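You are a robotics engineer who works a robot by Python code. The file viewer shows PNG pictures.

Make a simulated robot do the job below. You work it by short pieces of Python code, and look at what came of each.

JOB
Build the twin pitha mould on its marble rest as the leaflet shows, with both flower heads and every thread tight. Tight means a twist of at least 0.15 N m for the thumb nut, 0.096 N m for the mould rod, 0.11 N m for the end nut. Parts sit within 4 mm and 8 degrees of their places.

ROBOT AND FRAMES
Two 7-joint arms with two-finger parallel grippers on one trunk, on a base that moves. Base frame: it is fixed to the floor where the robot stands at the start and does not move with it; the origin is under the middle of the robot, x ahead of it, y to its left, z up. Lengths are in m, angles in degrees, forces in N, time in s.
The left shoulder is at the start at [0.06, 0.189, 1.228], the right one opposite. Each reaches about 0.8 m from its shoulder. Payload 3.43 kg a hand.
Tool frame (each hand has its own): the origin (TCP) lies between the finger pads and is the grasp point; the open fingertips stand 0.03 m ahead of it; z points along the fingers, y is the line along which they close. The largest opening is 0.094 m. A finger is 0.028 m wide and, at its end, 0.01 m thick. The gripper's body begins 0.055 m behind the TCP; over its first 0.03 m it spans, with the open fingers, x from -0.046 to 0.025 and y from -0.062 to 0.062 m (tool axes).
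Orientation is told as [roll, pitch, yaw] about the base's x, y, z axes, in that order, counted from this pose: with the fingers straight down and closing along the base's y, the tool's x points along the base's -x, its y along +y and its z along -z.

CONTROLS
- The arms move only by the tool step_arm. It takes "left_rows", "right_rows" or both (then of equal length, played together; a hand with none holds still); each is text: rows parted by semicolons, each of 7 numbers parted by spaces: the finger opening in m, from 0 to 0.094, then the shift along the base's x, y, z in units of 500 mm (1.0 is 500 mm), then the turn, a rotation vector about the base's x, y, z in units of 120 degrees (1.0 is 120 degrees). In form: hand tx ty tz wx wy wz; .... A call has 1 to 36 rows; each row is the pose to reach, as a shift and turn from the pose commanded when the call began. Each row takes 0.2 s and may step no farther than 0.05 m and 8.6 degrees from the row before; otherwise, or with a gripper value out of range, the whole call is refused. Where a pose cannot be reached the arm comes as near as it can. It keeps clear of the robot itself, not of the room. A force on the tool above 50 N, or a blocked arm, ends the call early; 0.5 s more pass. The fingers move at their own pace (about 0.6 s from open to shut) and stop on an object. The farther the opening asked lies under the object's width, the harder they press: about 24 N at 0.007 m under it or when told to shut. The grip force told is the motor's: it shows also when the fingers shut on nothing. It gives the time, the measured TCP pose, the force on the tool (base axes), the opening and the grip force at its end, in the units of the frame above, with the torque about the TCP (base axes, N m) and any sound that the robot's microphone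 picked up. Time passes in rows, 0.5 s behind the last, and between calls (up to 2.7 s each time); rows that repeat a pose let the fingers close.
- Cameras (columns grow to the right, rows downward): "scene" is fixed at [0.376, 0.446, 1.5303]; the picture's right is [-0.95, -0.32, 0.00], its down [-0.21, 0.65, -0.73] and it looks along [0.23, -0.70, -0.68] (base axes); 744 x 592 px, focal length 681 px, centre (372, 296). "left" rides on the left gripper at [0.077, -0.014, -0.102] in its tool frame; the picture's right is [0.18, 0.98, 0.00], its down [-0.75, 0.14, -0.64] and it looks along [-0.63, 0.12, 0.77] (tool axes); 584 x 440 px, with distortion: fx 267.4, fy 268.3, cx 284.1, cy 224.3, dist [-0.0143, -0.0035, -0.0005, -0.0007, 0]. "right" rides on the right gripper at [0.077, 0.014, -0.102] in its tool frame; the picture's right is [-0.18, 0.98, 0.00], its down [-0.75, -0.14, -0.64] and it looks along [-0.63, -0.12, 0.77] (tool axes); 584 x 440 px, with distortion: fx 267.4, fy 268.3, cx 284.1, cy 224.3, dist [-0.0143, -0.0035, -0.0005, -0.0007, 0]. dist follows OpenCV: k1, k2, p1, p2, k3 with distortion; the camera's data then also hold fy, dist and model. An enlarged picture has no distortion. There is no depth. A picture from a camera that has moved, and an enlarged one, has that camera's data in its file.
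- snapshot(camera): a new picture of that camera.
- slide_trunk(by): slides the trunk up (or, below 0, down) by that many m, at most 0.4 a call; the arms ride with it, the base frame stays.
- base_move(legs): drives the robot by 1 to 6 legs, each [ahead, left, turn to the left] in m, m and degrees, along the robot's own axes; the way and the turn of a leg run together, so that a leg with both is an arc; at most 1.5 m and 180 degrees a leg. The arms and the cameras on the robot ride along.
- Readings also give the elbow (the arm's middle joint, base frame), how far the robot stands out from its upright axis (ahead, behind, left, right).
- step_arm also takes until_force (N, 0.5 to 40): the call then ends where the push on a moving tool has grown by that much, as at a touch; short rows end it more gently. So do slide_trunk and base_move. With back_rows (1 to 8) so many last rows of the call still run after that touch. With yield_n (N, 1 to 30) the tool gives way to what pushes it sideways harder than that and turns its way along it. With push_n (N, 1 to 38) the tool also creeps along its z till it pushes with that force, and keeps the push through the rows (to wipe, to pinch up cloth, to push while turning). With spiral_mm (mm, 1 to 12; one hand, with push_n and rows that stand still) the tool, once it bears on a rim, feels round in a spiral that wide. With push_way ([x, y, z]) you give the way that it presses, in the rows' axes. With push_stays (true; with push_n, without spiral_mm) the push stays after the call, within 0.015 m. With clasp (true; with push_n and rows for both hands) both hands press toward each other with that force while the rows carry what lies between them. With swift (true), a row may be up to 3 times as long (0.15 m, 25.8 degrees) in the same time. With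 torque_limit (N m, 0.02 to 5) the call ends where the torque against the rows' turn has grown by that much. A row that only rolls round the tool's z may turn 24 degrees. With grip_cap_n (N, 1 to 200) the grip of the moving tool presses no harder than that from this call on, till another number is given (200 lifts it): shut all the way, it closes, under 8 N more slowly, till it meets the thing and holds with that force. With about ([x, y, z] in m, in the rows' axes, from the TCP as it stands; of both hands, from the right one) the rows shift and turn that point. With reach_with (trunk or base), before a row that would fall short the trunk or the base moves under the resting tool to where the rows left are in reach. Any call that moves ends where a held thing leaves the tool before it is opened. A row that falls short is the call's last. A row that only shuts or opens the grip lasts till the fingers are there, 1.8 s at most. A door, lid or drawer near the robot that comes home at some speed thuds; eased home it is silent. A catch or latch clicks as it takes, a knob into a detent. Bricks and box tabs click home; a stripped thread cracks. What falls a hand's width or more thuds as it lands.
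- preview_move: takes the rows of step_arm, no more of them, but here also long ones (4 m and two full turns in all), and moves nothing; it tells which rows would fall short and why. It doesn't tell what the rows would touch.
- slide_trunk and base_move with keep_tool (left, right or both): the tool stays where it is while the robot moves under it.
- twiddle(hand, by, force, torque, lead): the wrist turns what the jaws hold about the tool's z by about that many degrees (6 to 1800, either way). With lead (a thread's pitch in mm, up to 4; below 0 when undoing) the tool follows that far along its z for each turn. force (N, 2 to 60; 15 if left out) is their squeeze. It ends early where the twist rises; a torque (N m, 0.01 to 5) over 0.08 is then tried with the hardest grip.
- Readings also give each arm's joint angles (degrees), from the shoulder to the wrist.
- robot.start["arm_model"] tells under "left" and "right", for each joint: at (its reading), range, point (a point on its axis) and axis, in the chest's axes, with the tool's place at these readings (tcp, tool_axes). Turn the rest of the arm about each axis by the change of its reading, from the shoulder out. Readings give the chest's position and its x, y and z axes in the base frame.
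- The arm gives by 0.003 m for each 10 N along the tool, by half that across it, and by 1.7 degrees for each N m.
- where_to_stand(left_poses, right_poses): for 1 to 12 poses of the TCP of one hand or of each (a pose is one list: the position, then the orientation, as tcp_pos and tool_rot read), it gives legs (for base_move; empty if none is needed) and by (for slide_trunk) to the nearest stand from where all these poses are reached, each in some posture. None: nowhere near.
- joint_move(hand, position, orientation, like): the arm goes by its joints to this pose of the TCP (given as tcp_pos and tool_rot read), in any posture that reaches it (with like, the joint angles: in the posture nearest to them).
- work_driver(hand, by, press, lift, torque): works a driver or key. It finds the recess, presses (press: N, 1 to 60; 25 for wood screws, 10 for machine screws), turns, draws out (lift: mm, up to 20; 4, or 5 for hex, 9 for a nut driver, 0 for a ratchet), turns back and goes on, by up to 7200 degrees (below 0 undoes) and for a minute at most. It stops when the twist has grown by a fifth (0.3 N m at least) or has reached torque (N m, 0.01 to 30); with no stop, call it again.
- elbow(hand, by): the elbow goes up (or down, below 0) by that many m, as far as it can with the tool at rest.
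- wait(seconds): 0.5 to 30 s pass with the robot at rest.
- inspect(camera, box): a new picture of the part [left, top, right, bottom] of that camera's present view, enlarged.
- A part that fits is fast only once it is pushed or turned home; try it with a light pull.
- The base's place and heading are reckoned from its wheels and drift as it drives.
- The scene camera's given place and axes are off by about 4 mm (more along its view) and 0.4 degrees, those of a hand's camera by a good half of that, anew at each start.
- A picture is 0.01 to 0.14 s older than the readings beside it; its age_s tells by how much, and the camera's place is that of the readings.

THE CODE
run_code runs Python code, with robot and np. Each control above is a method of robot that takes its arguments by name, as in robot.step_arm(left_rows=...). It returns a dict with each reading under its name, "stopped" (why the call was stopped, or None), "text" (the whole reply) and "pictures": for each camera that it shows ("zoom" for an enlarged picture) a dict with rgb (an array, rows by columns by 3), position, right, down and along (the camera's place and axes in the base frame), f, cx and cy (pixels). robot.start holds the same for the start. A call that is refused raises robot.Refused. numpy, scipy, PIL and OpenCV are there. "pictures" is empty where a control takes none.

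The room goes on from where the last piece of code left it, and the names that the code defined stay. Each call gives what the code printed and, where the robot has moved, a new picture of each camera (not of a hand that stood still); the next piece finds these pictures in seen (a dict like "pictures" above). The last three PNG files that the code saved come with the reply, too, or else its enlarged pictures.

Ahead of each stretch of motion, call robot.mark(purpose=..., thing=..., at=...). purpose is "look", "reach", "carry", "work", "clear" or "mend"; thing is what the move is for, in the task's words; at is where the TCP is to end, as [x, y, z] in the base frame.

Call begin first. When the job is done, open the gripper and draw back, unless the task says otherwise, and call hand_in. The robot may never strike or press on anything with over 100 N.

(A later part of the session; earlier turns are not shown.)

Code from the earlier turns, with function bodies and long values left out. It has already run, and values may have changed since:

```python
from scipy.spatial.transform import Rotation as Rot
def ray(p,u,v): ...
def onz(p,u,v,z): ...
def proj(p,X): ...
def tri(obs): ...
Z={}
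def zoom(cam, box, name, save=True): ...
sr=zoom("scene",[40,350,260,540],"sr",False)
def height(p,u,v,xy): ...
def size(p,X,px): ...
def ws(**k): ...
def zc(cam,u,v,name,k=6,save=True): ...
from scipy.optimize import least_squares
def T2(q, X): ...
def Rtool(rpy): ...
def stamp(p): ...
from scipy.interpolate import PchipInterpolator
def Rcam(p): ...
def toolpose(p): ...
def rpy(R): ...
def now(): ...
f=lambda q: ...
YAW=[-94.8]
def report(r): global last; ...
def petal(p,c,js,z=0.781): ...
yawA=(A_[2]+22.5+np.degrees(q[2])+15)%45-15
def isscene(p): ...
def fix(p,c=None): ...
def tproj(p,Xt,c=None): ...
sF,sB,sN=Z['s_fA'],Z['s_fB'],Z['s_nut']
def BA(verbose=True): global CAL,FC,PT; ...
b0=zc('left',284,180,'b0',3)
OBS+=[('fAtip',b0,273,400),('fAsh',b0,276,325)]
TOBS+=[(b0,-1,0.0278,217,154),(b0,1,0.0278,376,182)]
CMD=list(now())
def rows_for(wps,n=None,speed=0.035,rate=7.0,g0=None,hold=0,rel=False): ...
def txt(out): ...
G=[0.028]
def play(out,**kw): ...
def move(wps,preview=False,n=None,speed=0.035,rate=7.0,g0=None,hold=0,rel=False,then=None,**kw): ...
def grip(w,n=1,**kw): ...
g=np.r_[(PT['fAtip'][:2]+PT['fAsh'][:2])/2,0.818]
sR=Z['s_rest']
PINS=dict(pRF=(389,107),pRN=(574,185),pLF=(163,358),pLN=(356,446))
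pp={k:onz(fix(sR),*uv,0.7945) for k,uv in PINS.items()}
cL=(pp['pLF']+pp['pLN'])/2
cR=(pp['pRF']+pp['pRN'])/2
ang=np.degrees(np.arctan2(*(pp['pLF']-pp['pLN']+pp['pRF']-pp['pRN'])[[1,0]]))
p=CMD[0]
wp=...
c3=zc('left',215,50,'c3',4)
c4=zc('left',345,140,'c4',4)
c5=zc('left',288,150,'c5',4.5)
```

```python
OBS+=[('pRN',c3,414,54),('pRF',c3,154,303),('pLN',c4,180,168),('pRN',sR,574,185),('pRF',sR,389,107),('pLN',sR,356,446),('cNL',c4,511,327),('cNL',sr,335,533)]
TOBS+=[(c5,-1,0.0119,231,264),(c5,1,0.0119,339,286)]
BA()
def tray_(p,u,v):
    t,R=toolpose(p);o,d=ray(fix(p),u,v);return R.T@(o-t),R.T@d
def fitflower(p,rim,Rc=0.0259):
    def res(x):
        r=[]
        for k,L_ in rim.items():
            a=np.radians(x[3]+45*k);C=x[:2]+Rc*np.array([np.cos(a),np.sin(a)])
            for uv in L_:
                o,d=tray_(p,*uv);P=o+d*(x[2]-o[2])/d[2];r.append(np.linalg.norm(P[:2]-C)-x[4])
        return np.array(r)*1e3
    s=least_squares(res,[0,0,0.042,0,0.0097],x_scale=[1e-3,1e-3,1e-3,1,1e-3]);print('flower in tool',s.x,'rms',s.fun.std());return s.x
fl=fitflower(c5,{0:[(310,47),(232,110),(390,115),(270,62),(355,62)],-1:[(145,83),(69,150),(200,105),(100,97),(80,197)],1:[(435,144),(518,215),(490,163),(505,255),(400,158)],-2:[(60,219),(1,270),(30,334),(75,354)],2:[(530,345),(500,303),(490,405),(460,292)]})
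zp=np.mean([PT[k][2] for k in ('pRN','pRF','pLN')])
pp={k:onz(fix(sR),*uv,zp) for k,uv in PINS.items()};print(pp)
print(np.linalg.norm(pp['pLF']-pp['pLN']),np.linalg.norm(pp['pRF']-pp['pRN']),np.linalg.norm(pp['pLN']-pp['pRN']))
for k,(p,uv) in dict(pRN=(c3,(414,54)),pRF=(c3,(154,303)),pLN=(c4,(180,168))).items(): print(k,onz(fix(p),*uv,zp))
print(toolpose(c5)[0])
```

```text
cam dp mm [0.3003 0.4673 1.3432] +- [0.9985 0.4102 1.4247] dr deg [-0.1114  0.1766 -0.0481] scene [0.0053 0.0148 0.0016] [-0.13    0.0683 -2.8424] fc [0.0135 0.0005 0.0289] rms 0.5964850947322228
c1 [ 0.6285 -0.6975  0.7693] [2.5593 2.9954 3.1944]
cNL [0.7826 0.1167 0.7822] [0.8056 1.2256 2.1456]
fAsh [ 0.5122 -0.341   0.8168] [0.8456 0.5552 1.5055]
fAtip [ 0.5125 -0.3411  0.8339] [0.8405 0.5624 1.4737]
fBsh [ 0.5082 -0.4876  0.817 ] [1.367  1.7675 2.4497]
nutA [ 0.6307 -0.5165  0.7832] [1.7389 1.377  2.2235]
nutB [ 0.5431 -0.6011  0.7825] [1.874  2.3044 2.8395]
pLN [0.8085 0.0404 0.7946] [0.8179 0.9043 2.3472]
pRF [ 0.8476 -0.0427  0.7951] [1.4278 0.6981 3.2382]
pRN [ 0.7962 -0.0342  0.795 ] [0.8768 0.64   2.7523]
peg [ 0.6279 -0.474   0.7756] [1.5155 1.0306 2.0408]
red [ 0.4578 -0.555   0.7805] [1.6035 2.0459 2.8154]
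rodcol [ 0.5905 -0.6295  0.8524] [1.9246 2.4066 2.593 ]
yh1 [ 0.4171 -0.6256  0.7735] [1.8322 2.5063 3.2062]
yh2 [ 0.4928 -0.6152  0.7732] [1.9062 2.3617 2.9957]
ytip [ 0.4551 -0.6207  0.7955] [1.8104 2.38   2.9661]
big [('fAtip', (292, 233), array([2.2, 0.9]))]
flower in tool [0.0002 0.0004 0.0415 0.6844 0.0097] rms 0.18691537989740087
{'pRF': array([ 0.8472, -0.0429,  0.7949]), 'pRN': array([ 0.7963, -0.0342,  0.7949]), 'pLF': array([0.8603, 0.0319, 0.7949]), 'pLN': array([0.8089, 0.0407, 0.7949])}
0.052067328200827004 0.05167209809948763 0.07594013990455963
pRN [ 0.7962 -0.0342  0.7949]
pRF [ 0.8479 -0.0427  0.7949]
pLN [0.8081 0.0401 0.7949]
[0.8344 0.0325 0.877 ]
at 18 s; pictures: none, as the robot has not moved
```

```python
cL=np.array([0.8344,0.0360]);cR=np.array([0.8219,-0.0385]);ang=-9.7
yw=ang+45+fl[3];off=(Rtool([0,0,yw])@[fl[0],fl[1],0])[:2];t=cL-off
r=move([([t[0],t[1],0.860],yw,0),([t[0],t[1],0.832],yw,0)],speed=0.005,until_force=5)
d1=zc('left',288,150,'d1',3.5)
d2=zc('scene',135,435,'d2',6)
```

```text
t 20.8 stopped None | tcp [0.8358 0.0366 0.8344] rpy [ 0.41 -0.12 35.91] | read [0.834, 0.0361, 0.8335] F [-0.9, 1.3, 0.2] T [0.05, 0.09, -0.01] w 0.0119 gf 24.1 J [120.0, 78.7, 8.9, 53.0, -0.5, 39.3, 11.1] chest [0.1882, -0.1095, 1.2233]
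["left joints allow a turn about the tool's z of: [180.0, -160.0]"]
   meas-cmd mm [1.1 0.8 2.4] [ 0.41  0.14 -0.08]
at 21 s; pictures: scene, left, d1.png, d2.png
```

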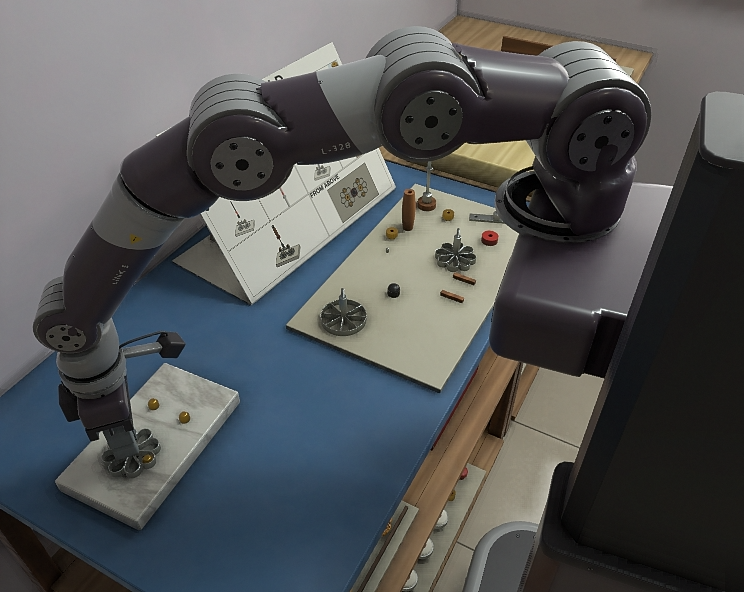

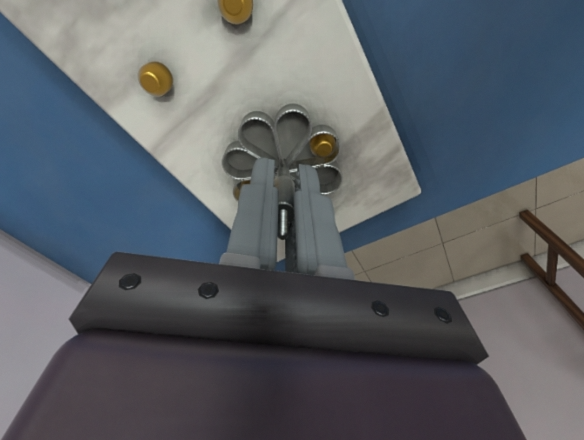

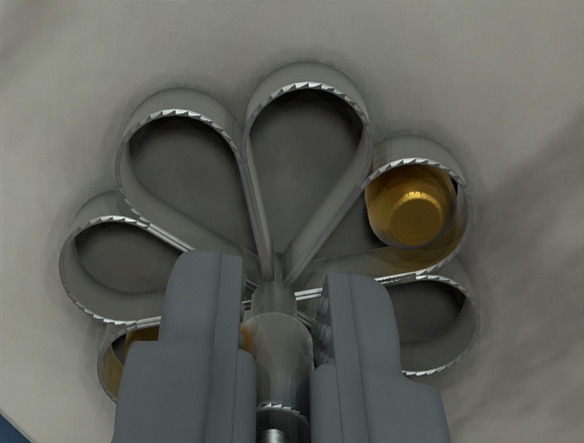

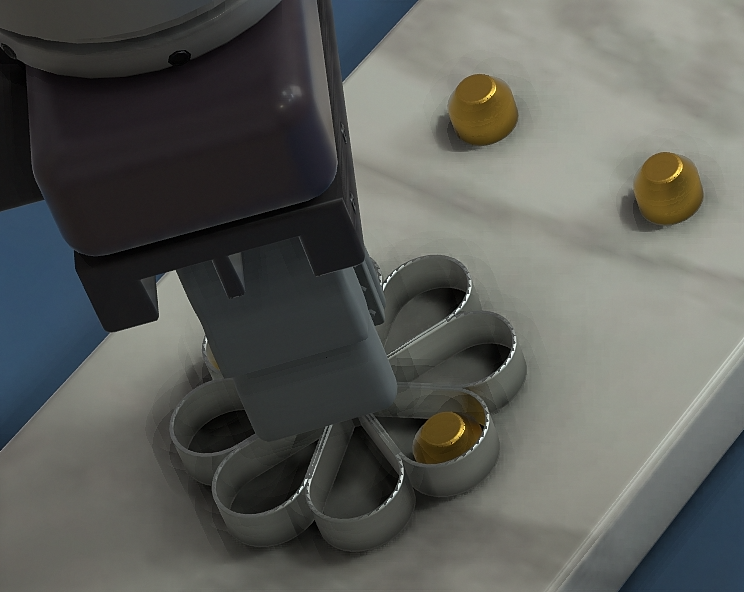

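```python
CMD[0]=CMD[0]+[0.001,0.0003,0.002]
p=CMD[0]
r=move([([p[0]-0.0005,p[1]-0.0005,p[2]-0.006],yw,0)],n=6,until_force=4)
```

```text
t 22.7 stopped stopped in row 6 (left hand): the force on the tool changed by as much as was asked; the commanded pose now lies on the row's line, as far along as the tool got | tcp [0.8365 0.0364 0.8296] rpy [ 0.22  0.01 35.97] | read [0.8347, 0.0366, 0.83] F [-2.7, 2.1, 1.1] T [0.03, 0.03, 0.01] w 0.0119 gf 24.0 J [120.0, 79.7, 8.6, 52.1, -0.4, 39.5, 10.9] chest [0.1871, -0.1085, 1.2244]
["left joints allow a turn about the tool's z of: [180.0, -160.0]", "stopped in row 6 (left hand): the force on the tool changed by as much as was asked; the commanded pose now lies on the row's line, as far along as the tool got"]
   meas-cmd mm [0. 0. 0.] [0. 0. 0.]
at 23 s; pictures: scene, left
```

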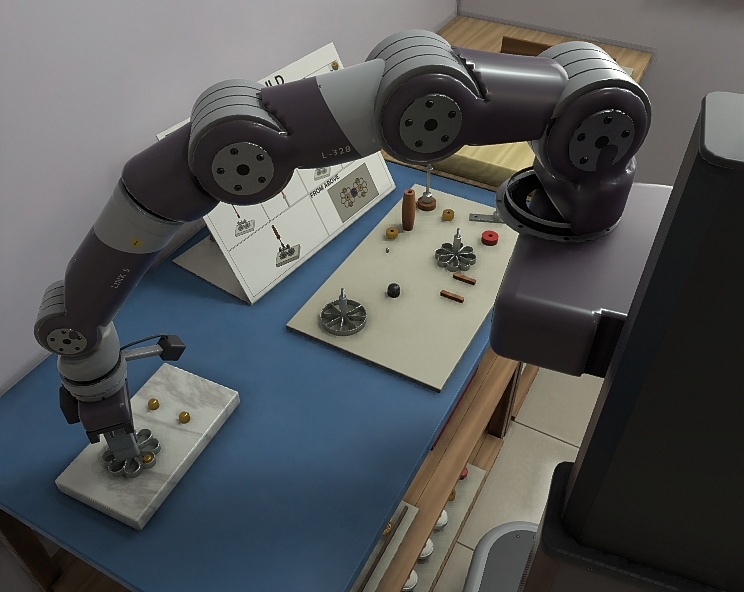

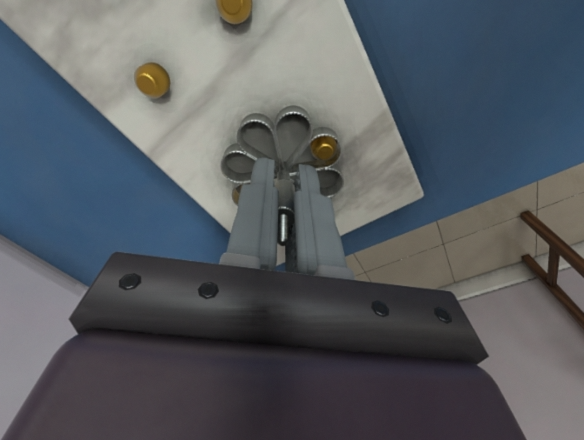

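```python
d3=zc('left',288,150,'d3',3.5)
d4=zc('scene',135,435,'d4',6)
d5=zc('left',200,60,'d5',3.5)
```

```text
at 23 s; pictures: d3.png, d4.png, d5.png
```

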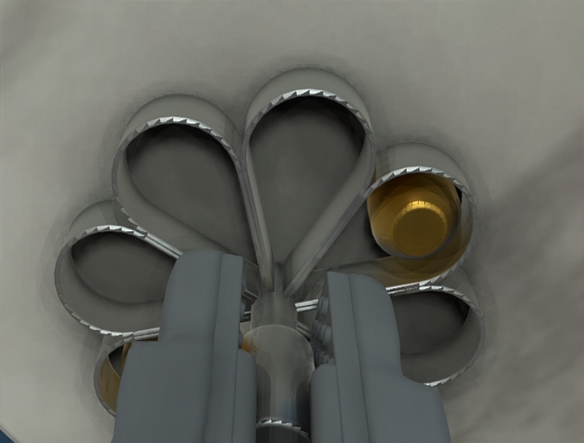

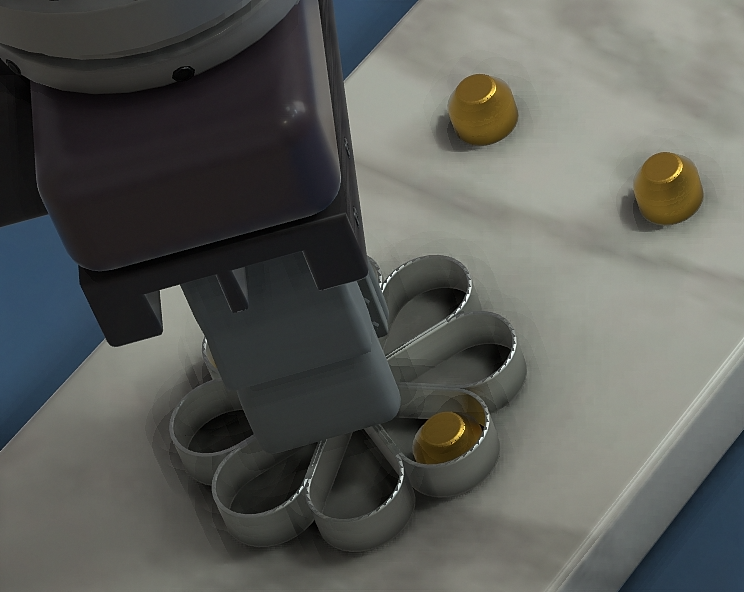

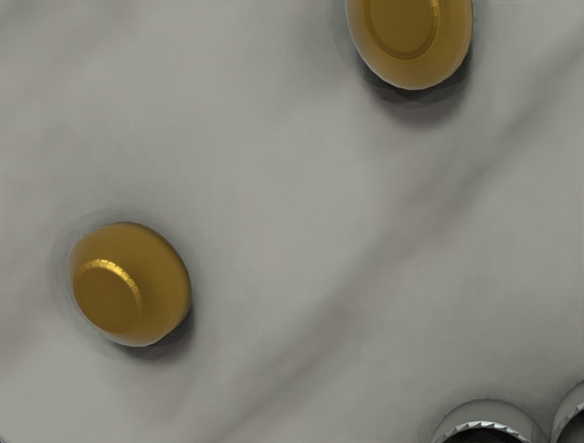

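```python
OBS+=[('pRF',d5,107,296),('pLN',d3,418,228),('pLN',d1,416,218)]
yawB=-0.65;fb=PT['fBsh']
p=CMD[0].copy()
robot.mark(purpose="clear", thing="flower head", at=[float(p[0]),float(p[1]),0.90])
grip(0.032)
robot.mark(purpose="reach", thing="second flower head", at=[float(fb[0]),float(fb[1]),0.82])
wp=[([p[0]-0.001,p[1]-0.001,0.885],yw,0.034),([p[0]-0.05,p[1]-0.06,0.92],yw-3,0.034),([0.57,-0.34,0.92],10,0.034),([fb[0]+0.003,fb[1]+0.01,0.895],yawB,0.032),([fb[0],fb[1],0.87],yawB,0.032)]
move(wp,hold=2)
e1=zc('left',284,150,'e1',3.6)
e2=zc('scene',135,435,'e2',6)
```

```text
t 23.2 stopped None | tcp [0.8367 0.0358 0.8293] rpy [ 0.34  0.01 35.97] | read [0.8358, 0.0352, 0.8299] F [0.2, -0.5, 0.5] T [0.04, 0.0, 0.05] w 0.0317 gf 0.0 J [120.0, 79.9, 8.6, 52.0, -0.4, 39.5, 11.0] chest [0.1886, -0.1088, 1.2238]
["left joints allow a turn about the tool's z of: [180.0, -160.0]"]
   meas-cmd mm [ 0.2 -0.6 -0.4] [0.09 0.07 0.  ]
t 28.8 stopped None | tcp [ 0.5079 -0.4898  0.871 ] rpy [-0.23 -0.27 -0.39] | read [0.506, -0.488, 0.8713] F [1.0, 0.7, 0.0] T [0.01, -0.01, -0.02] w 0.0327 gf 0.0 J [29.0, 61.1, -0.4, 119.1, 19.0, -0.2, 46.3] chest [0.1855, -0.1114, 1.2219]
["left joints allow a turn about the tool's z of: [360.0, -270.0]"]
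   meas-cmd mm [-0.3 -2.2  1. ] [-0.23 -0.27  0.26]
at 29 s; pictures: scene, left, e1.png, e2.png
```

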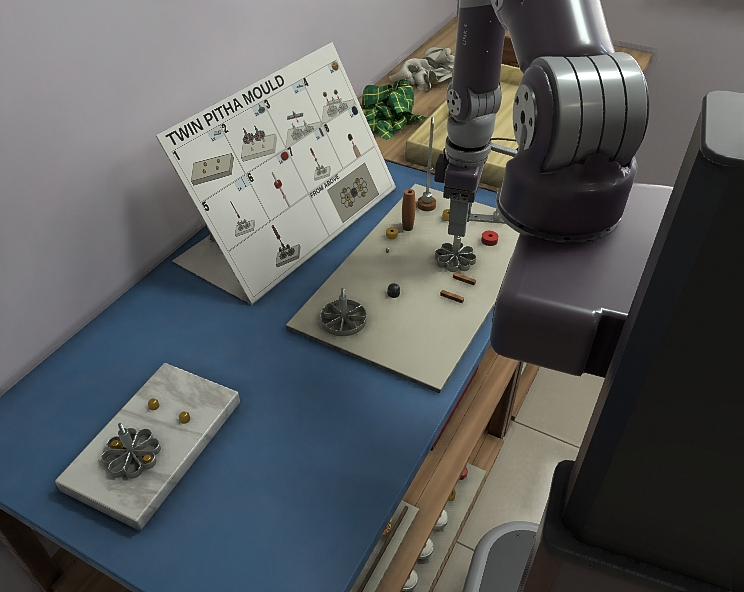

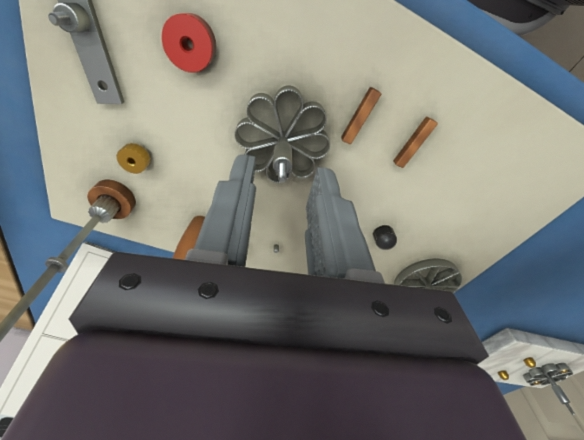

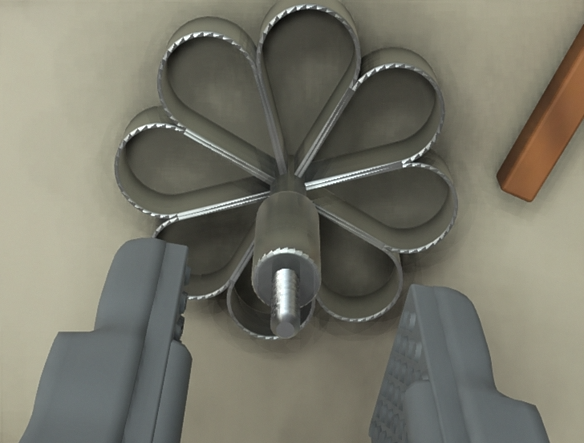

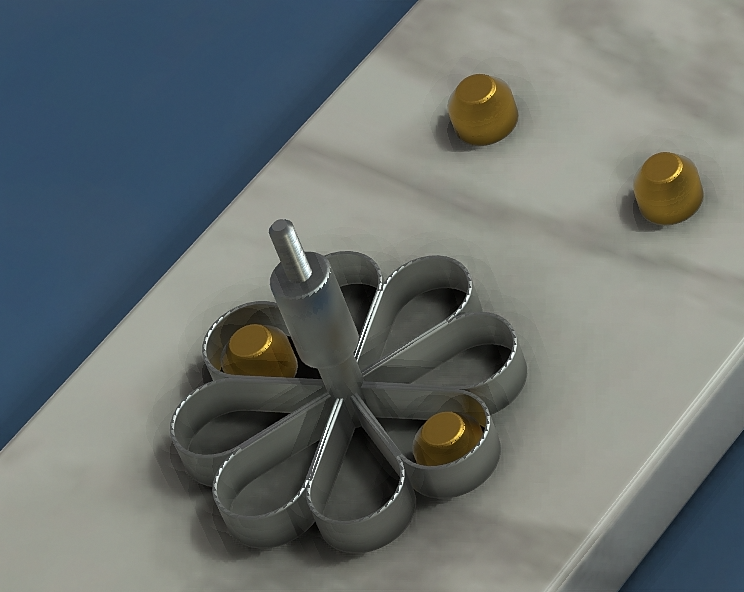

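```python
e3=zc('left',130,55,'e3',3)
e4=zc('left',85,210,'e4',3.3)
e5=zc('left',335,240,'e5',3.6)
```

```text
at 29 s; pictures: e3.png, e4.png, e5.png
```

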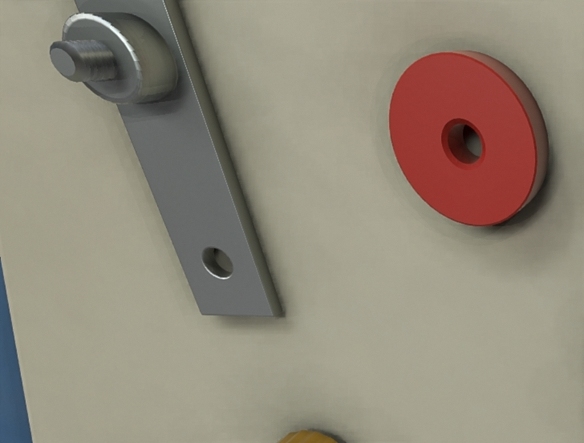

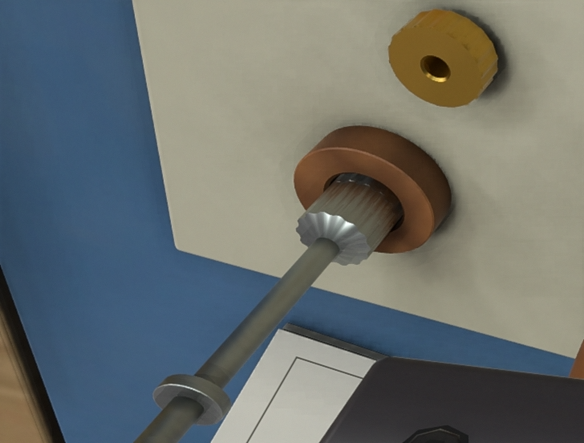

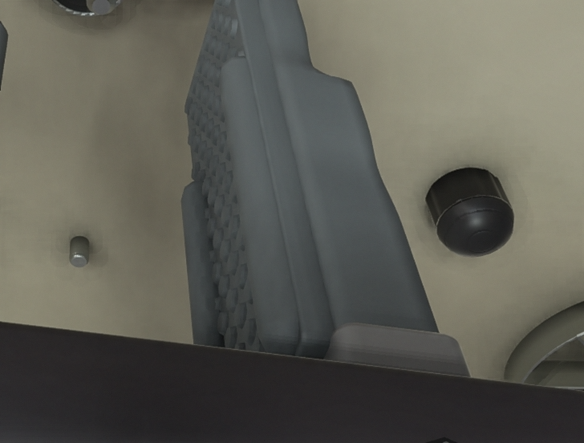

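```python
OBS+=[('ytip',e3,63,62),('yh2',e3,217,263),('red',e3,463,141),('nutB',e4,435,68),('c1',e4,176,249),('rodcol',e4,188,404),('peg',e5,78,261),('fBsh',e1,286,278),('fBtip',e1,285,329),('fBtip',sB,362,178)]
TOBS+=[(e1,-1,0.0327,188,246),(e1,1,0.0327,410,285)]
BA()
fb=(PT['fBsh']+PT['fBtip'])/2
print(fb)
```

```text
cam dp mm [0.9288 0.5192 0.9749] +- [0.7215 0.2039 1.2871] dr deg [-0.1398  0.0167  0.0753] scene [0.0012 0.0129 0.0015] [-0.1715 -0.1228 -2.4936] fc [0.0135 0.0005 0.0289] rms 0.7638848674461663
c1 [ 0.6324 -0.7017  0.7675] [1.4298 0.9283 1.7414]
cNL [0.7826 0.1179 0.781 ] [0.4108 0.9404 1.8257]
fAsh [ 0.5123 -0.341   0.8169] [0.61   0.436  1.3588]
fAtip [ 0.5126 -0.3411  0.834 ] [0.6178 0.4366 1.34  ]
fBsh [ 0.5101 -0.4895  0.8163] [0.788  0.3087 1.4663]
fBtip [ 0.5104 -0.4895  0.8333] [0.7989 0.3489 1.4615]
nutA [ 0.6328 -0.5185  0.7815] [1.0039 0.9405 1.6414]
nutB [ 0.5457 -0.6039  0.7813] [1.0474 0.5375 1.5908]
pLN [0.8084 0.0414 0.7936] [0.5321 0.6934 1.8428]
pRF [ 0.8488 -0.0433  0.7922] [1.1556 0.4996 2.5064]
pRN [ 0.7963 -0.0342  0.7933] [0.683  0.4117 2.1984]
peg [ 0.63   -0.4755  0.7744] [0.9213 0.5997 1.5285]
red [ 0.4596 -0.5573  0.7795] [0.8249 0.4443 1.604 ]
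rodcol [ 0.5934 -0.6326  0.8519] [1.1808 0.6894 1.5549]
yh1 [ 0.4194 -0.6289  0.7719] [1.0781 1.0356 1.8043]
yh2 [ 0.4955 -0.6183  0.7716] [1.0243 0.5995 1.6446]
ytip [ 0.4576 -0.6242  0.794 ] [0.9286 0.7002 1.671 ]
big [('peg', (291, 365), array([-2.2,  1.4])), ('fAtip', (273, 400), array([-2. , -0.6])), ('cNL', (335, 533), array([-2.6, -0.4])), ('pLN', (416, 218), array([-2.3, -0.8]))]
[ 0.5103 -0.4895  0.8248]
at 29 s; pictures: none, as the robot has not moved
```

```python
move([([fb[0],fb[1]+0.001,0.819],yawB,0.026)],speed=0.015,then=0.0)
f1=zc('left',288,150,'f1',4.5)
```

```text
t 30.6 stopped None | tcp [ 0.5098 -0.4898  0.8203] rpy [-0.29 -0.52 -0.41] | read [0.5101, -0.49, 0.8211] F [0.3, -0.2, -0.2] T [0.0, -0.04, -0.01] w 0.0118 gf 23.7 J [29.1, 60.1, 17.9, 102.5, 13.8, -1.0, 51.4] chest [0.1862, -0.1117, 1.219]
["left joints allow a turn about the tool's z of: [360.0, -270.0]"]
   meas-cmd mm [-0.5 -1.3  1.3] [-0.29 -0.51  0.24]
at 31 s; pictures: scene, left, f1.png
```

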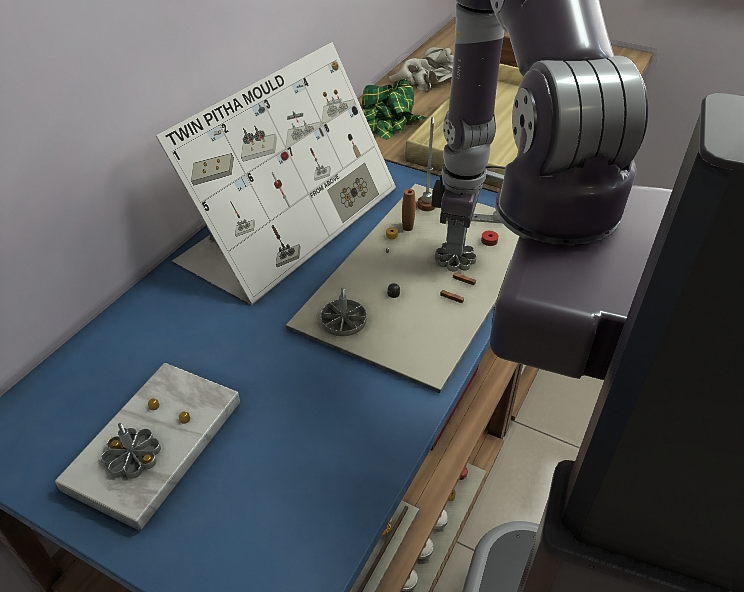

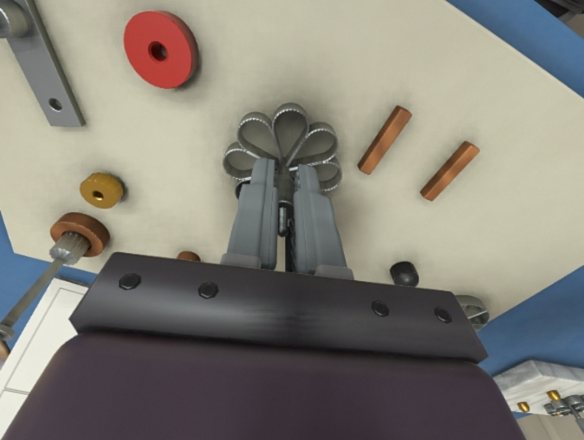

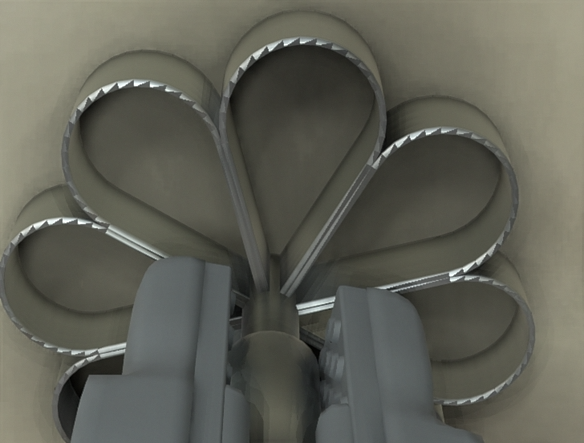

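```python
fl=fitflower(f1,{0:[(298,41),(223,110),(381,115),(250,60),(350,57)],-1:[(135,83),(65,150),(195,104),(95,95),(75,197)],1:[(440,131),(516,200),(490,148),(505,235),(400,143)],-2:[(60,221),(1,275),(28,335),(75,353)],2:[(532,335),(502,287),(490,396),(460,278)]})
cR=(PT['pRF'][:2]+PT['pRN'][:2])/2;print(cR)
yw=ang+45+fl[3];off=(Rtool([0,0,yw])@[fl[0],fl[1],0])[:2];t=cR-off
robot.mark(purpose="carry", thing="second flower head", at=[float(t[0]),float(t[1]),0.836])
p=CMD[0]
wp=[([p[0]+0.001,p[1]+0.003,0.87],yawB,0),([0.56,-0.40,0.925],yawB+8,0),([t[0]-0.04,t[1]-0.05,0.91],yw-2,0),([t[0],t[1],0.865],yw,0)]
move(wp,hold=2)
g1=zc('left',288,150,'g1',3.5)
g2=zc('scene',150,415,'g2',6)
```

```text
flower in tool [ 0.0012  0.0003  0.0411 -1.6566  0.0096] rms 0.11827736738534109
[ 0.8225 -0.0387]
t 35.5 stopped None | tcp [ 0.8227 -0.0377  0.864 ] rpy [-0.47 -0.32 33.8 ] | read [0.8216, -0.0375, 0.8649] F [0.7, -0.2, -0.4] T [-0.02, 0.01, 0.01] w 0.0118 gf 23.8 J [112.9, 72.4, -1.4, 80.6, 0.8, 27.9, 14.8] chest [0.1883, -0.1095, 1.2254]
["left joints allow a turn about the tool's z of: [180.0, -150.0]"]
   meas-cmd mm [-1.1  0.6 -1. ] [-0.21 -0.53  0.16]
at 36 s; pictures: scene, left, g1.png, g2.png
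```

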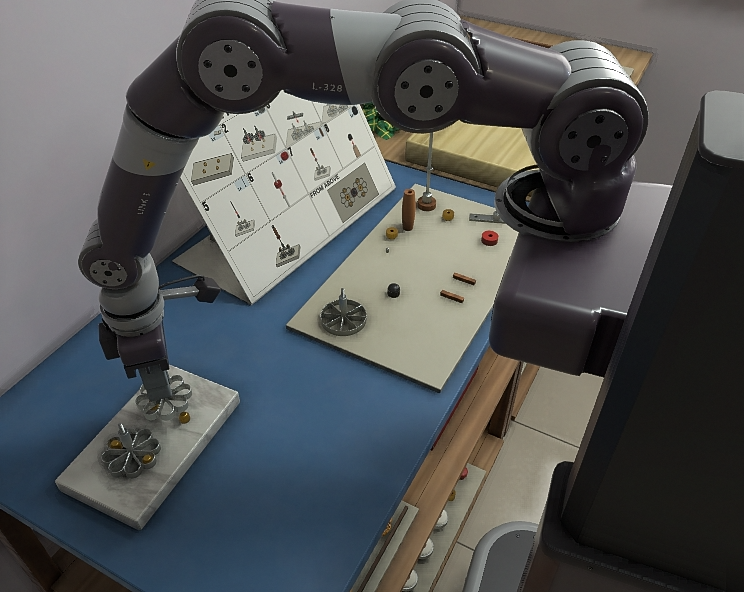

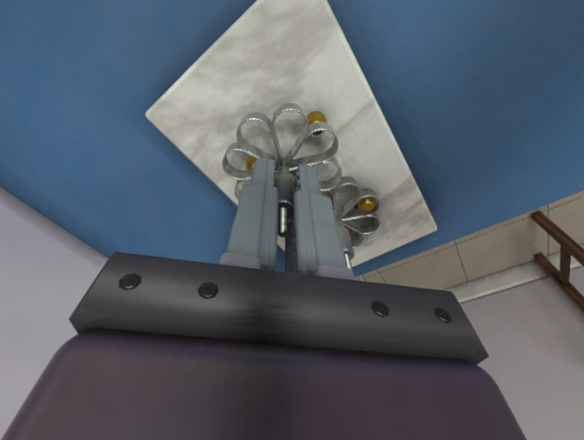

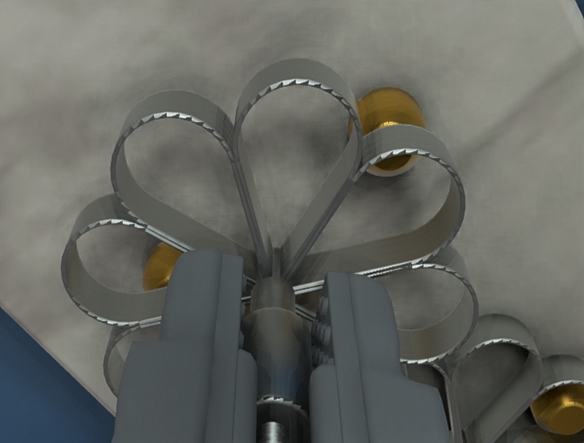

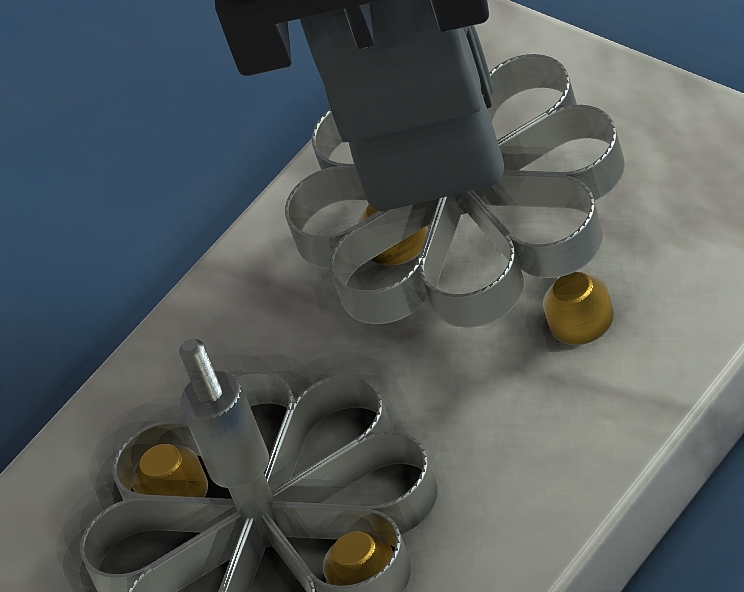

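```python
print(proj(fix(g1),PT['pRN']),proj(fix(g1),PT['pLN']))
r=move([([t[0],t[1],0.850],yw,0),([t[0],t[1],0.8335],yw,0)],speed=0.005,until_force=4)
h1=zc('left',288,150,'h1',3.5)
h2=zc('scene',150,415,'h2',6)
```

```text
[386.7239 142.6106] [567.8686 414.4467]
t 37.5 stopped stopped in row 7 (left hand): the force on the tool changed by as much as was asked; the commanded pose now lies on the row's line, as far along as the tool got | tcp [ 0.8221 -0.04    0.8432] rpy [-0.04 -0.28 33.59] | read [0.8219, -0.0397, 0.8445] F [-0.8, 2.3, -1.1] T [0.09, 0.06, -0.05] w 0.0118 gf 23.8 J [112.6, 75.8, -1.1, 77.5, -0.1, 27.5, 15.7] chest [0.188, -0.1092, 1.2254]
["left joints allow a turn about the tool's z of: [180.0, -150.0]", "stopped in row 7 (left hand): the force on the tool changed by as much as was asked; the commanded pose now lies on the row's line, as far along as the tool got"]
   meas-cmd mm [0. 0. 0.] [0. 0. 0.]
at 38 s; pictures: scene, left, h1.png, h2.png
```

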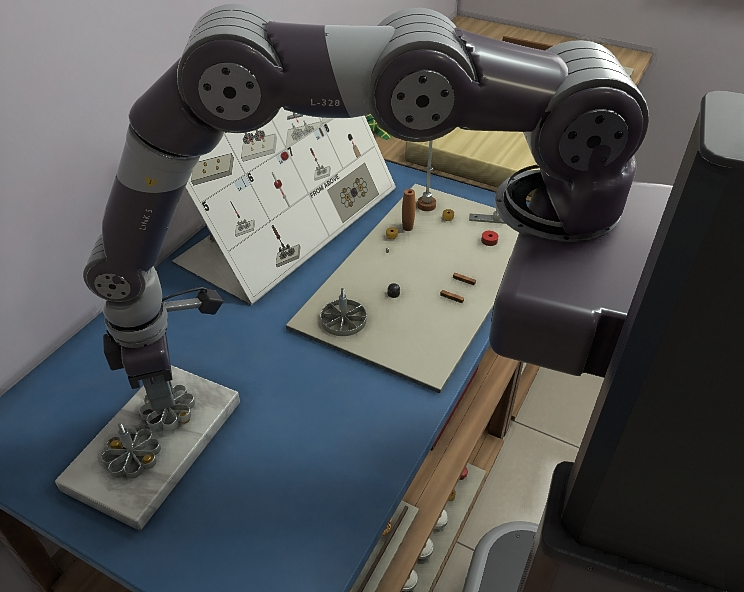

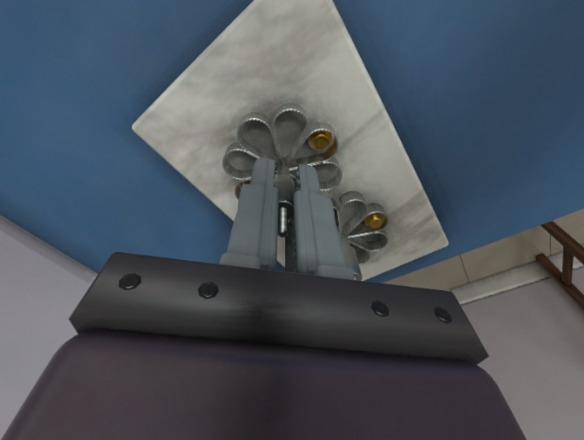

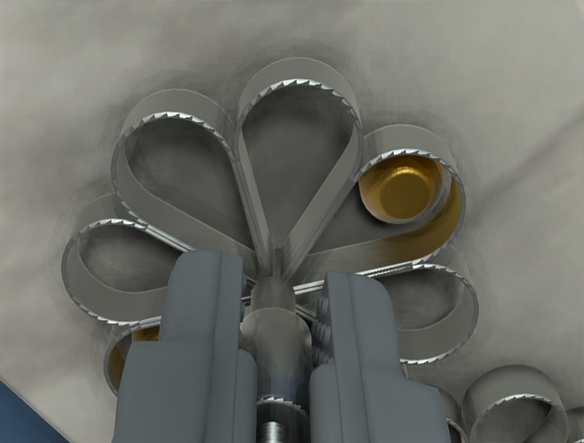

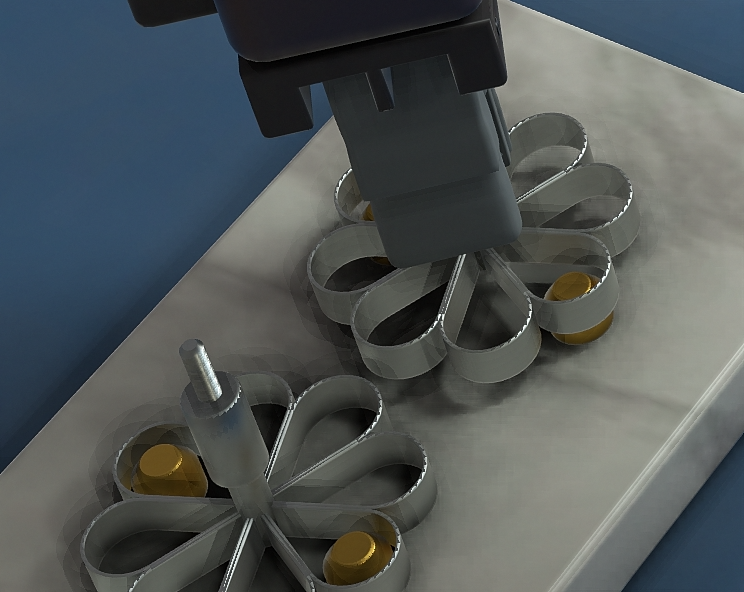

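```python
p=CMD[0].copy()
r=move([([p[0]-0.0003,p[1]+0.0012,p[2]-0.002],yw,0),([p[0]-0.0003,p[1]+0.0012,0.8335],yw,0)],speed=0.003,until_force=6)
h1=zc('left',288,150,'h1',3.5)
h2=zc('scene',150,415,'h2',6)
```

```text
t 39.1 stopped stopped in row 5 (left hand): the force on the tool changed by as much as was asked; the commanded pose now lies on the row's line, as far along as the tool got | tcp [ 0.8221 -0.038   0.8364] rpy [-0.22 -0.32 33.77] | read [0.8218, -0.0381, 0.8365] F [-0.1, -0.4, -0.1] T [0.03, 0.01, -0.03] w 0.0118 gf 24.2 J [112.8, 76.8, -0.9, 76.6, 0.4, 27.1, 15.2] chest [0.1882, -0.1096, 1.2254]
["left joints allow a turn about the tool's z of: [180.0, -150.0]", "stopped in row 5 (left hand): the force on the tool changed by as much as was asked; the commanded pose now lies on the row's line, as far along as the tool got"]
   meas-cmd mm [0. 0. 0.] [0. 0. 0.]
at 39 s; pictures: scene, left, h1.png, h2.png
```

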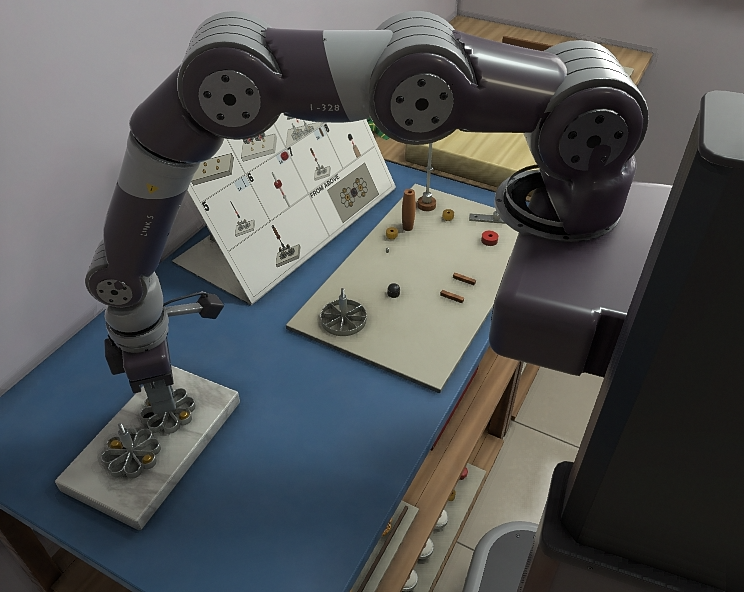

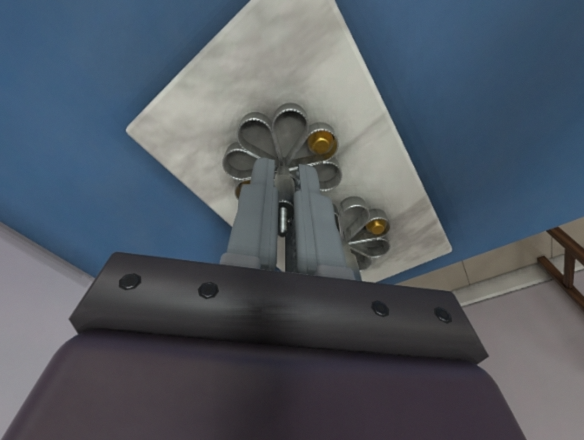

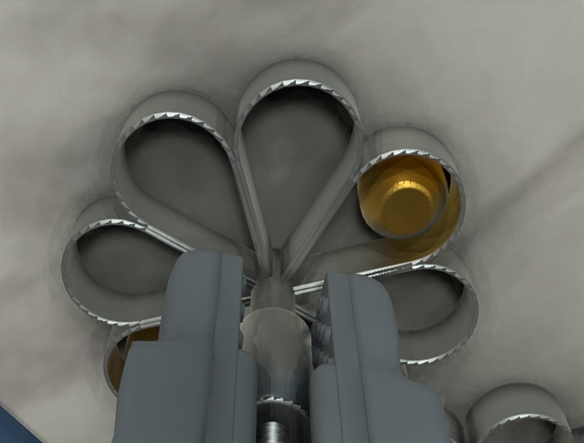

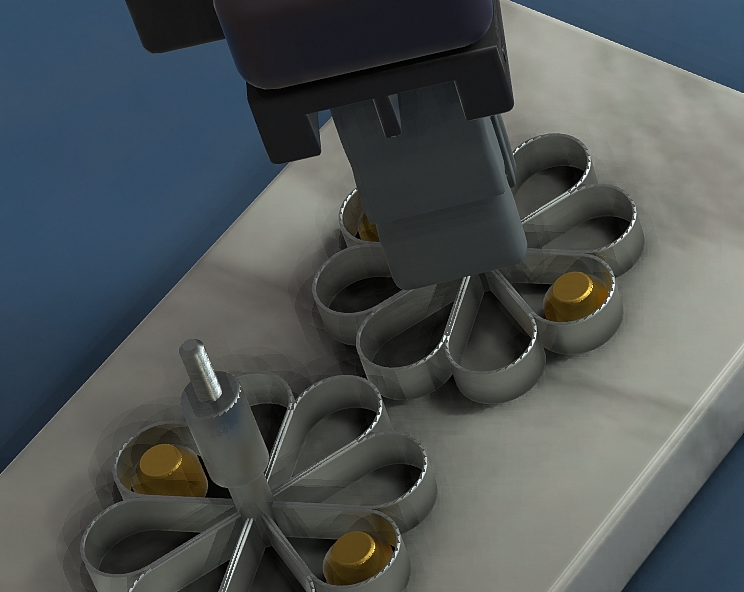

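```python
yc=(PT['yh1']+PT['yh2'])/2; ya=np.degrees(np.arctan2(*(PT['yh2']-PT['yh1'])[[1,0]]))-90;print(yc,ya)
p=CMD[0].copy()
robot.mark(purpose="clear", thing="second flower head", at=[float(p[0]),float(p[1]),0.90])
grip(0.032)
robot.mark(purpose="reach", thing="yoke bar", at=[float(yc[0]),float(yc[1]),0.803])
wp=[([p[0]-0.001,p[1]-0.001,0.885],yw,0.034),([p[0]-0.05,p[1]-0.06,0.92],yw-8,0.034),([0.55,-0.38,0.92],-35,0.034),([yc[0]+0.005,yc[1]+0.03,0.88],ya+3,0.034),([yc[0],yc[1],0.84],ya,0.034)]
move(wp,preview=True)
move(wp,hold=2)
i1=zc('left',284,150,'i1',2.6)
i2=zc('scene',147,425,'i2',6)
```

```text
[ 0.4574 -0.6236  0.7718] -82.06232525151071
t 39.6 stopped None | tcp [ 0.8218 -0.038   0.8364] rpy [-0.21 -0.28 33.77] | read [0.8215, -0.0381, 0.8366] F [0.2, -0.6, 0.6] T [-0.01, -0.02, -0.01] w 0.0314 gf 0.0 J [112.8, 76.7, -0.9, 76.7, 0.4, 27.1, 15.2] chest [0.1882, -0.1095, 1.2254]
["left joints allow a turn about the tool's z of: [180.0, -150.0]"]
   meas-cmd mm [-0.3 -0.   0.1] [-0.01  0.04 -0.  ]
24 rows: every row is in reach
t 45.5 stopped None | tcp [ 0.4594 -0.625   0.8371] rpy [  0.14   0.52 -81.85] | read [0.4586, -0.6238, 0.8391] F [0.0, -0.4, 0.0] T [-0.01, -0.04, 0.0] w 0.0337 gf 0.0 J [16.2, 70.3, 6.3, 80.7, -0.1, 23.0, -3.3] chest [0.1863, -0.112, 1.2253]
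["left joints allow a turn about the tool's z of: [170.0, -170.0]"]
   meas-cmd mm [ 2.  -1.4 -2.9] [ 0.53 -0.06  0.22]
at 46 s; pictures: scene, left, i1.png, i2.png
```

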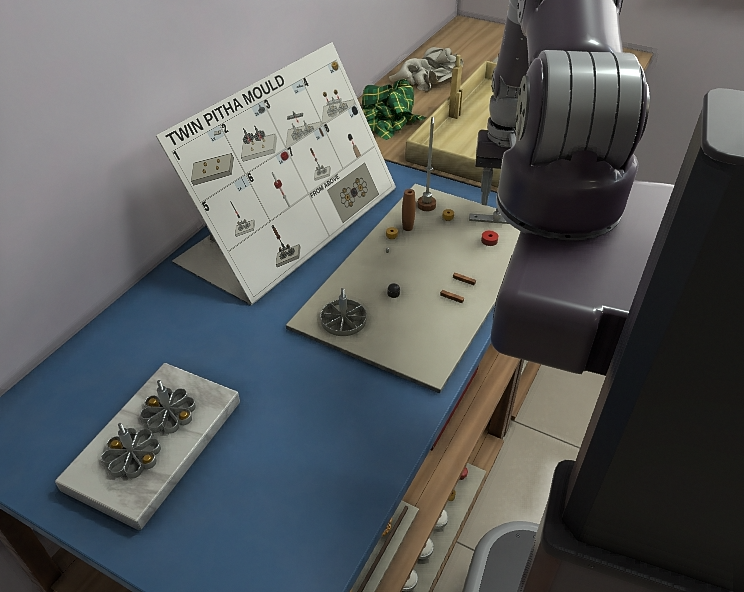

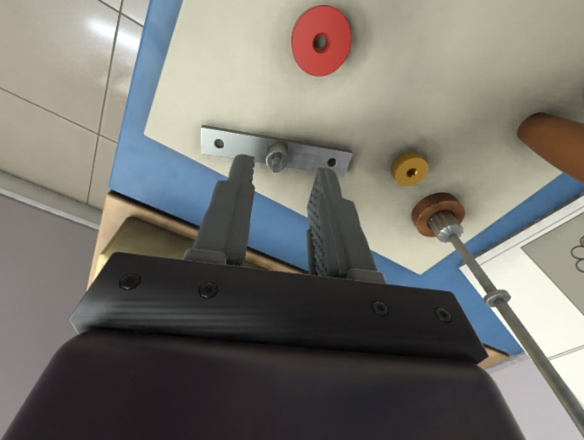

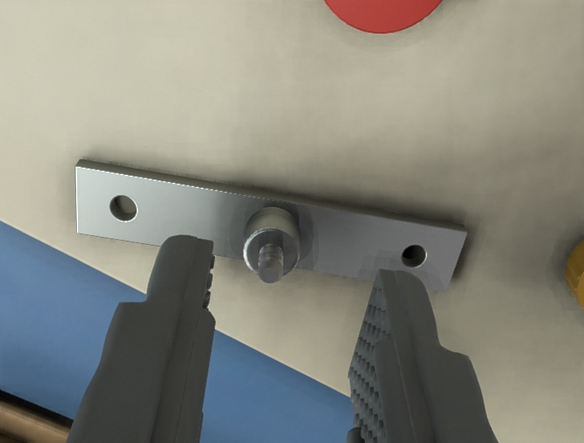

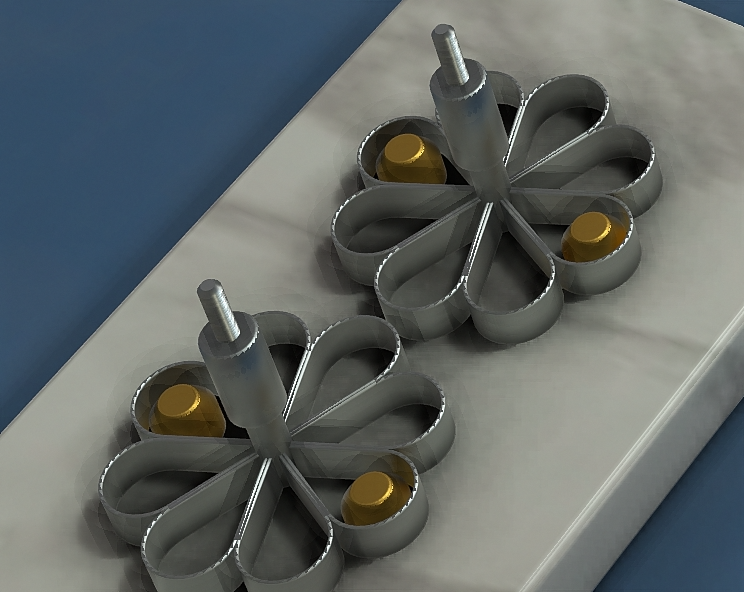

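```python
i3=zc('left',435,225,'i3',3.3)
i4=zc('left',322,45,'i4',5)
i5=zc('left',530,340,'i5',2.6)
```

```text
at 46 s; pictures: i3.png, i4.png, i5.png
```

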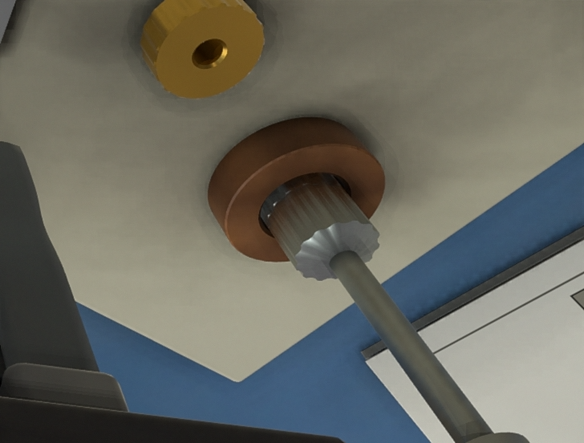

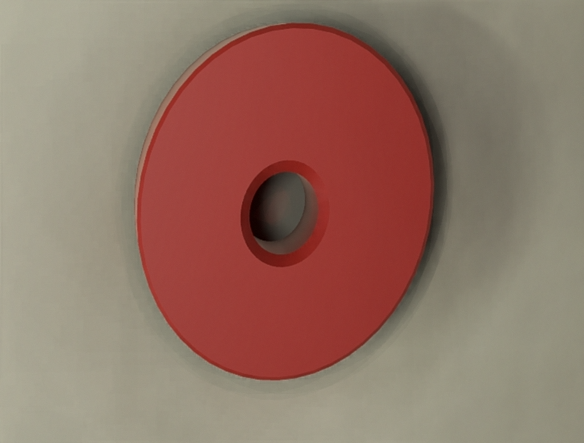

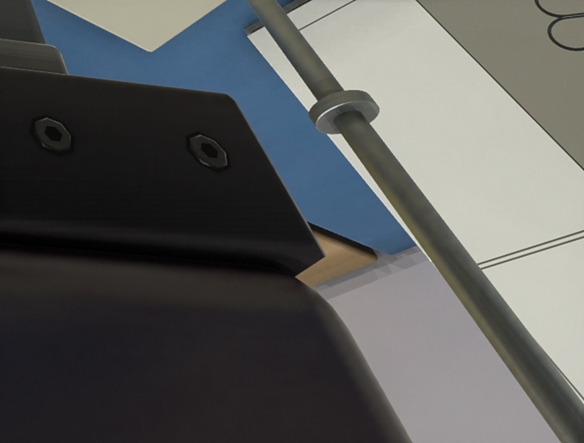

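```python
OBS+=[('yh1',i1,123,208),('yh2',i1,414,257),('ytip',i1,270,273),('ybos',i1,271,253),('ybos',sB,595,82),('ybos',e3,101,60),('red',i4,285,213),('nutB',i3,210,53),('c1',i3,240,381),('rodcol',i5,347,116),('pLN',h1,None,None)]
OBS=[o for o in OBS if o[2] is not None]
OBS+=[('pRN',h1,406,202),('pLN',g1,571,411)]
BA()
def wsize(p,X,px): pf=fix(p); return px*((np.array(X)-pf['position'])@pf['along'])/pf['f']
print('hole',wsize(i1,PT['yh1'],29),wsize(i1,PT['yh2'],27),'boss',wsize(i1,PT['ybos'],55),'stud',wsize(i1,PT['ytip'],25),'red hole',wsize(i4,PT['red'],89),wsize(i4,PT['red'],68))
print('spacing',np.linalg.norm(PT['yh1']-PT['yh2']))
for nm,uv in dict(R=(442,32),L=(208,287)).items(): print(nm,onz(fix(i2),*uv,0.8505))
```

```text
cam dp mm [1.2296 0.9918 0.6409] +- [0.3033 0.149  1.1841] dr deg [-0.1237  0.2868  0.436 ] scene [0.0041 0.0128 0.0024] [-0.1423  0.131  -2.6212] fc [0.0142 0.0006 0.029 ] rms 0.8574745961929455
c1 [ 0.6302 -0.7027  0.7665] [0.8393 0.7702 1.5152]
cNL [0.7821 0.1171 0.7813] [0.3252 0.5913 1.5033]
fAsh [ 0.5114 -0.3415  0.8172] [0.3832 0.3016 1.2613]
fAtip [ 0.5118 -0.3415  0.8343] [0.3998 0.3092 1.245 ]
fBsh [ 0.5088 -0.4897  0.8168] [0.4061 0.2753 1.2757]
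fBtip [ 0.5093 -0.4896  0.8337] [0.4275 0.3279 1.2952]
nutA [ 0.6316 -0.5205  0.7801] [0.6687 0.6682 1.5088]
nutB [ 0.5438 -0.6043  0.7811] [0.4565 0.3934 1.3651]
pLN [0.8076 0.0408 0.7937] [0.2362 0.3636 1.4015]
pRF [ 0.8477 -0.044   0.7919] [0.6679 0.3116 1.9046]
pRN [ 0.7947 -0.0346  0.7935] [0.2343 0.2291 1.3856]
peg [ 0.6285 -0.4767  0.7739] [0.5091 0.3754 1.3378]
red [ 0.4581 -0.5571  0.7799] [0.2404 0.214  1.3588]
rodcol [ 0.5921 -0.6338  0.8509] [0.6828 0.5495 1.324 ]
ybos [ 0.4555 -0.6228  0.7852] [0.3186 0.7989 1.7162]
yh1 [ 0.4178 -0.6286  0.7722] [0.3395 0.545  1.4293]
yh2 [ 0.4935 -0.6182  0.7718] [0.4138 0.4613 1.4025]
ytip [ 0.4556 -0.6236  0.7945] [0.299  0.5457 1.4214]
big [('peg', (291, 365), array([-1.6,  2.1])), ('fAtip', (292, 233), array([2. , 1.3])), ('cNL', (335, 533), array([-3. , -0.4])), ('pLN', (416, 218), array([-2.1, -1.5])), ('peg', (78, 261), array([ 0.9, -2.5]))]
hole 0.007276376984357298 0.007144535931588919 boss 0.013331148774539317 stud 0.0058142868643055795 red hole 0.008980673188351726 0.006861637941661993
spacing 0.07639291485988155
R [ 0.8208 -0.0365  0.8505]
L [0.8335 0.0376 0.8505]
at 46 s; pictures: none, as the robot has not moved
```

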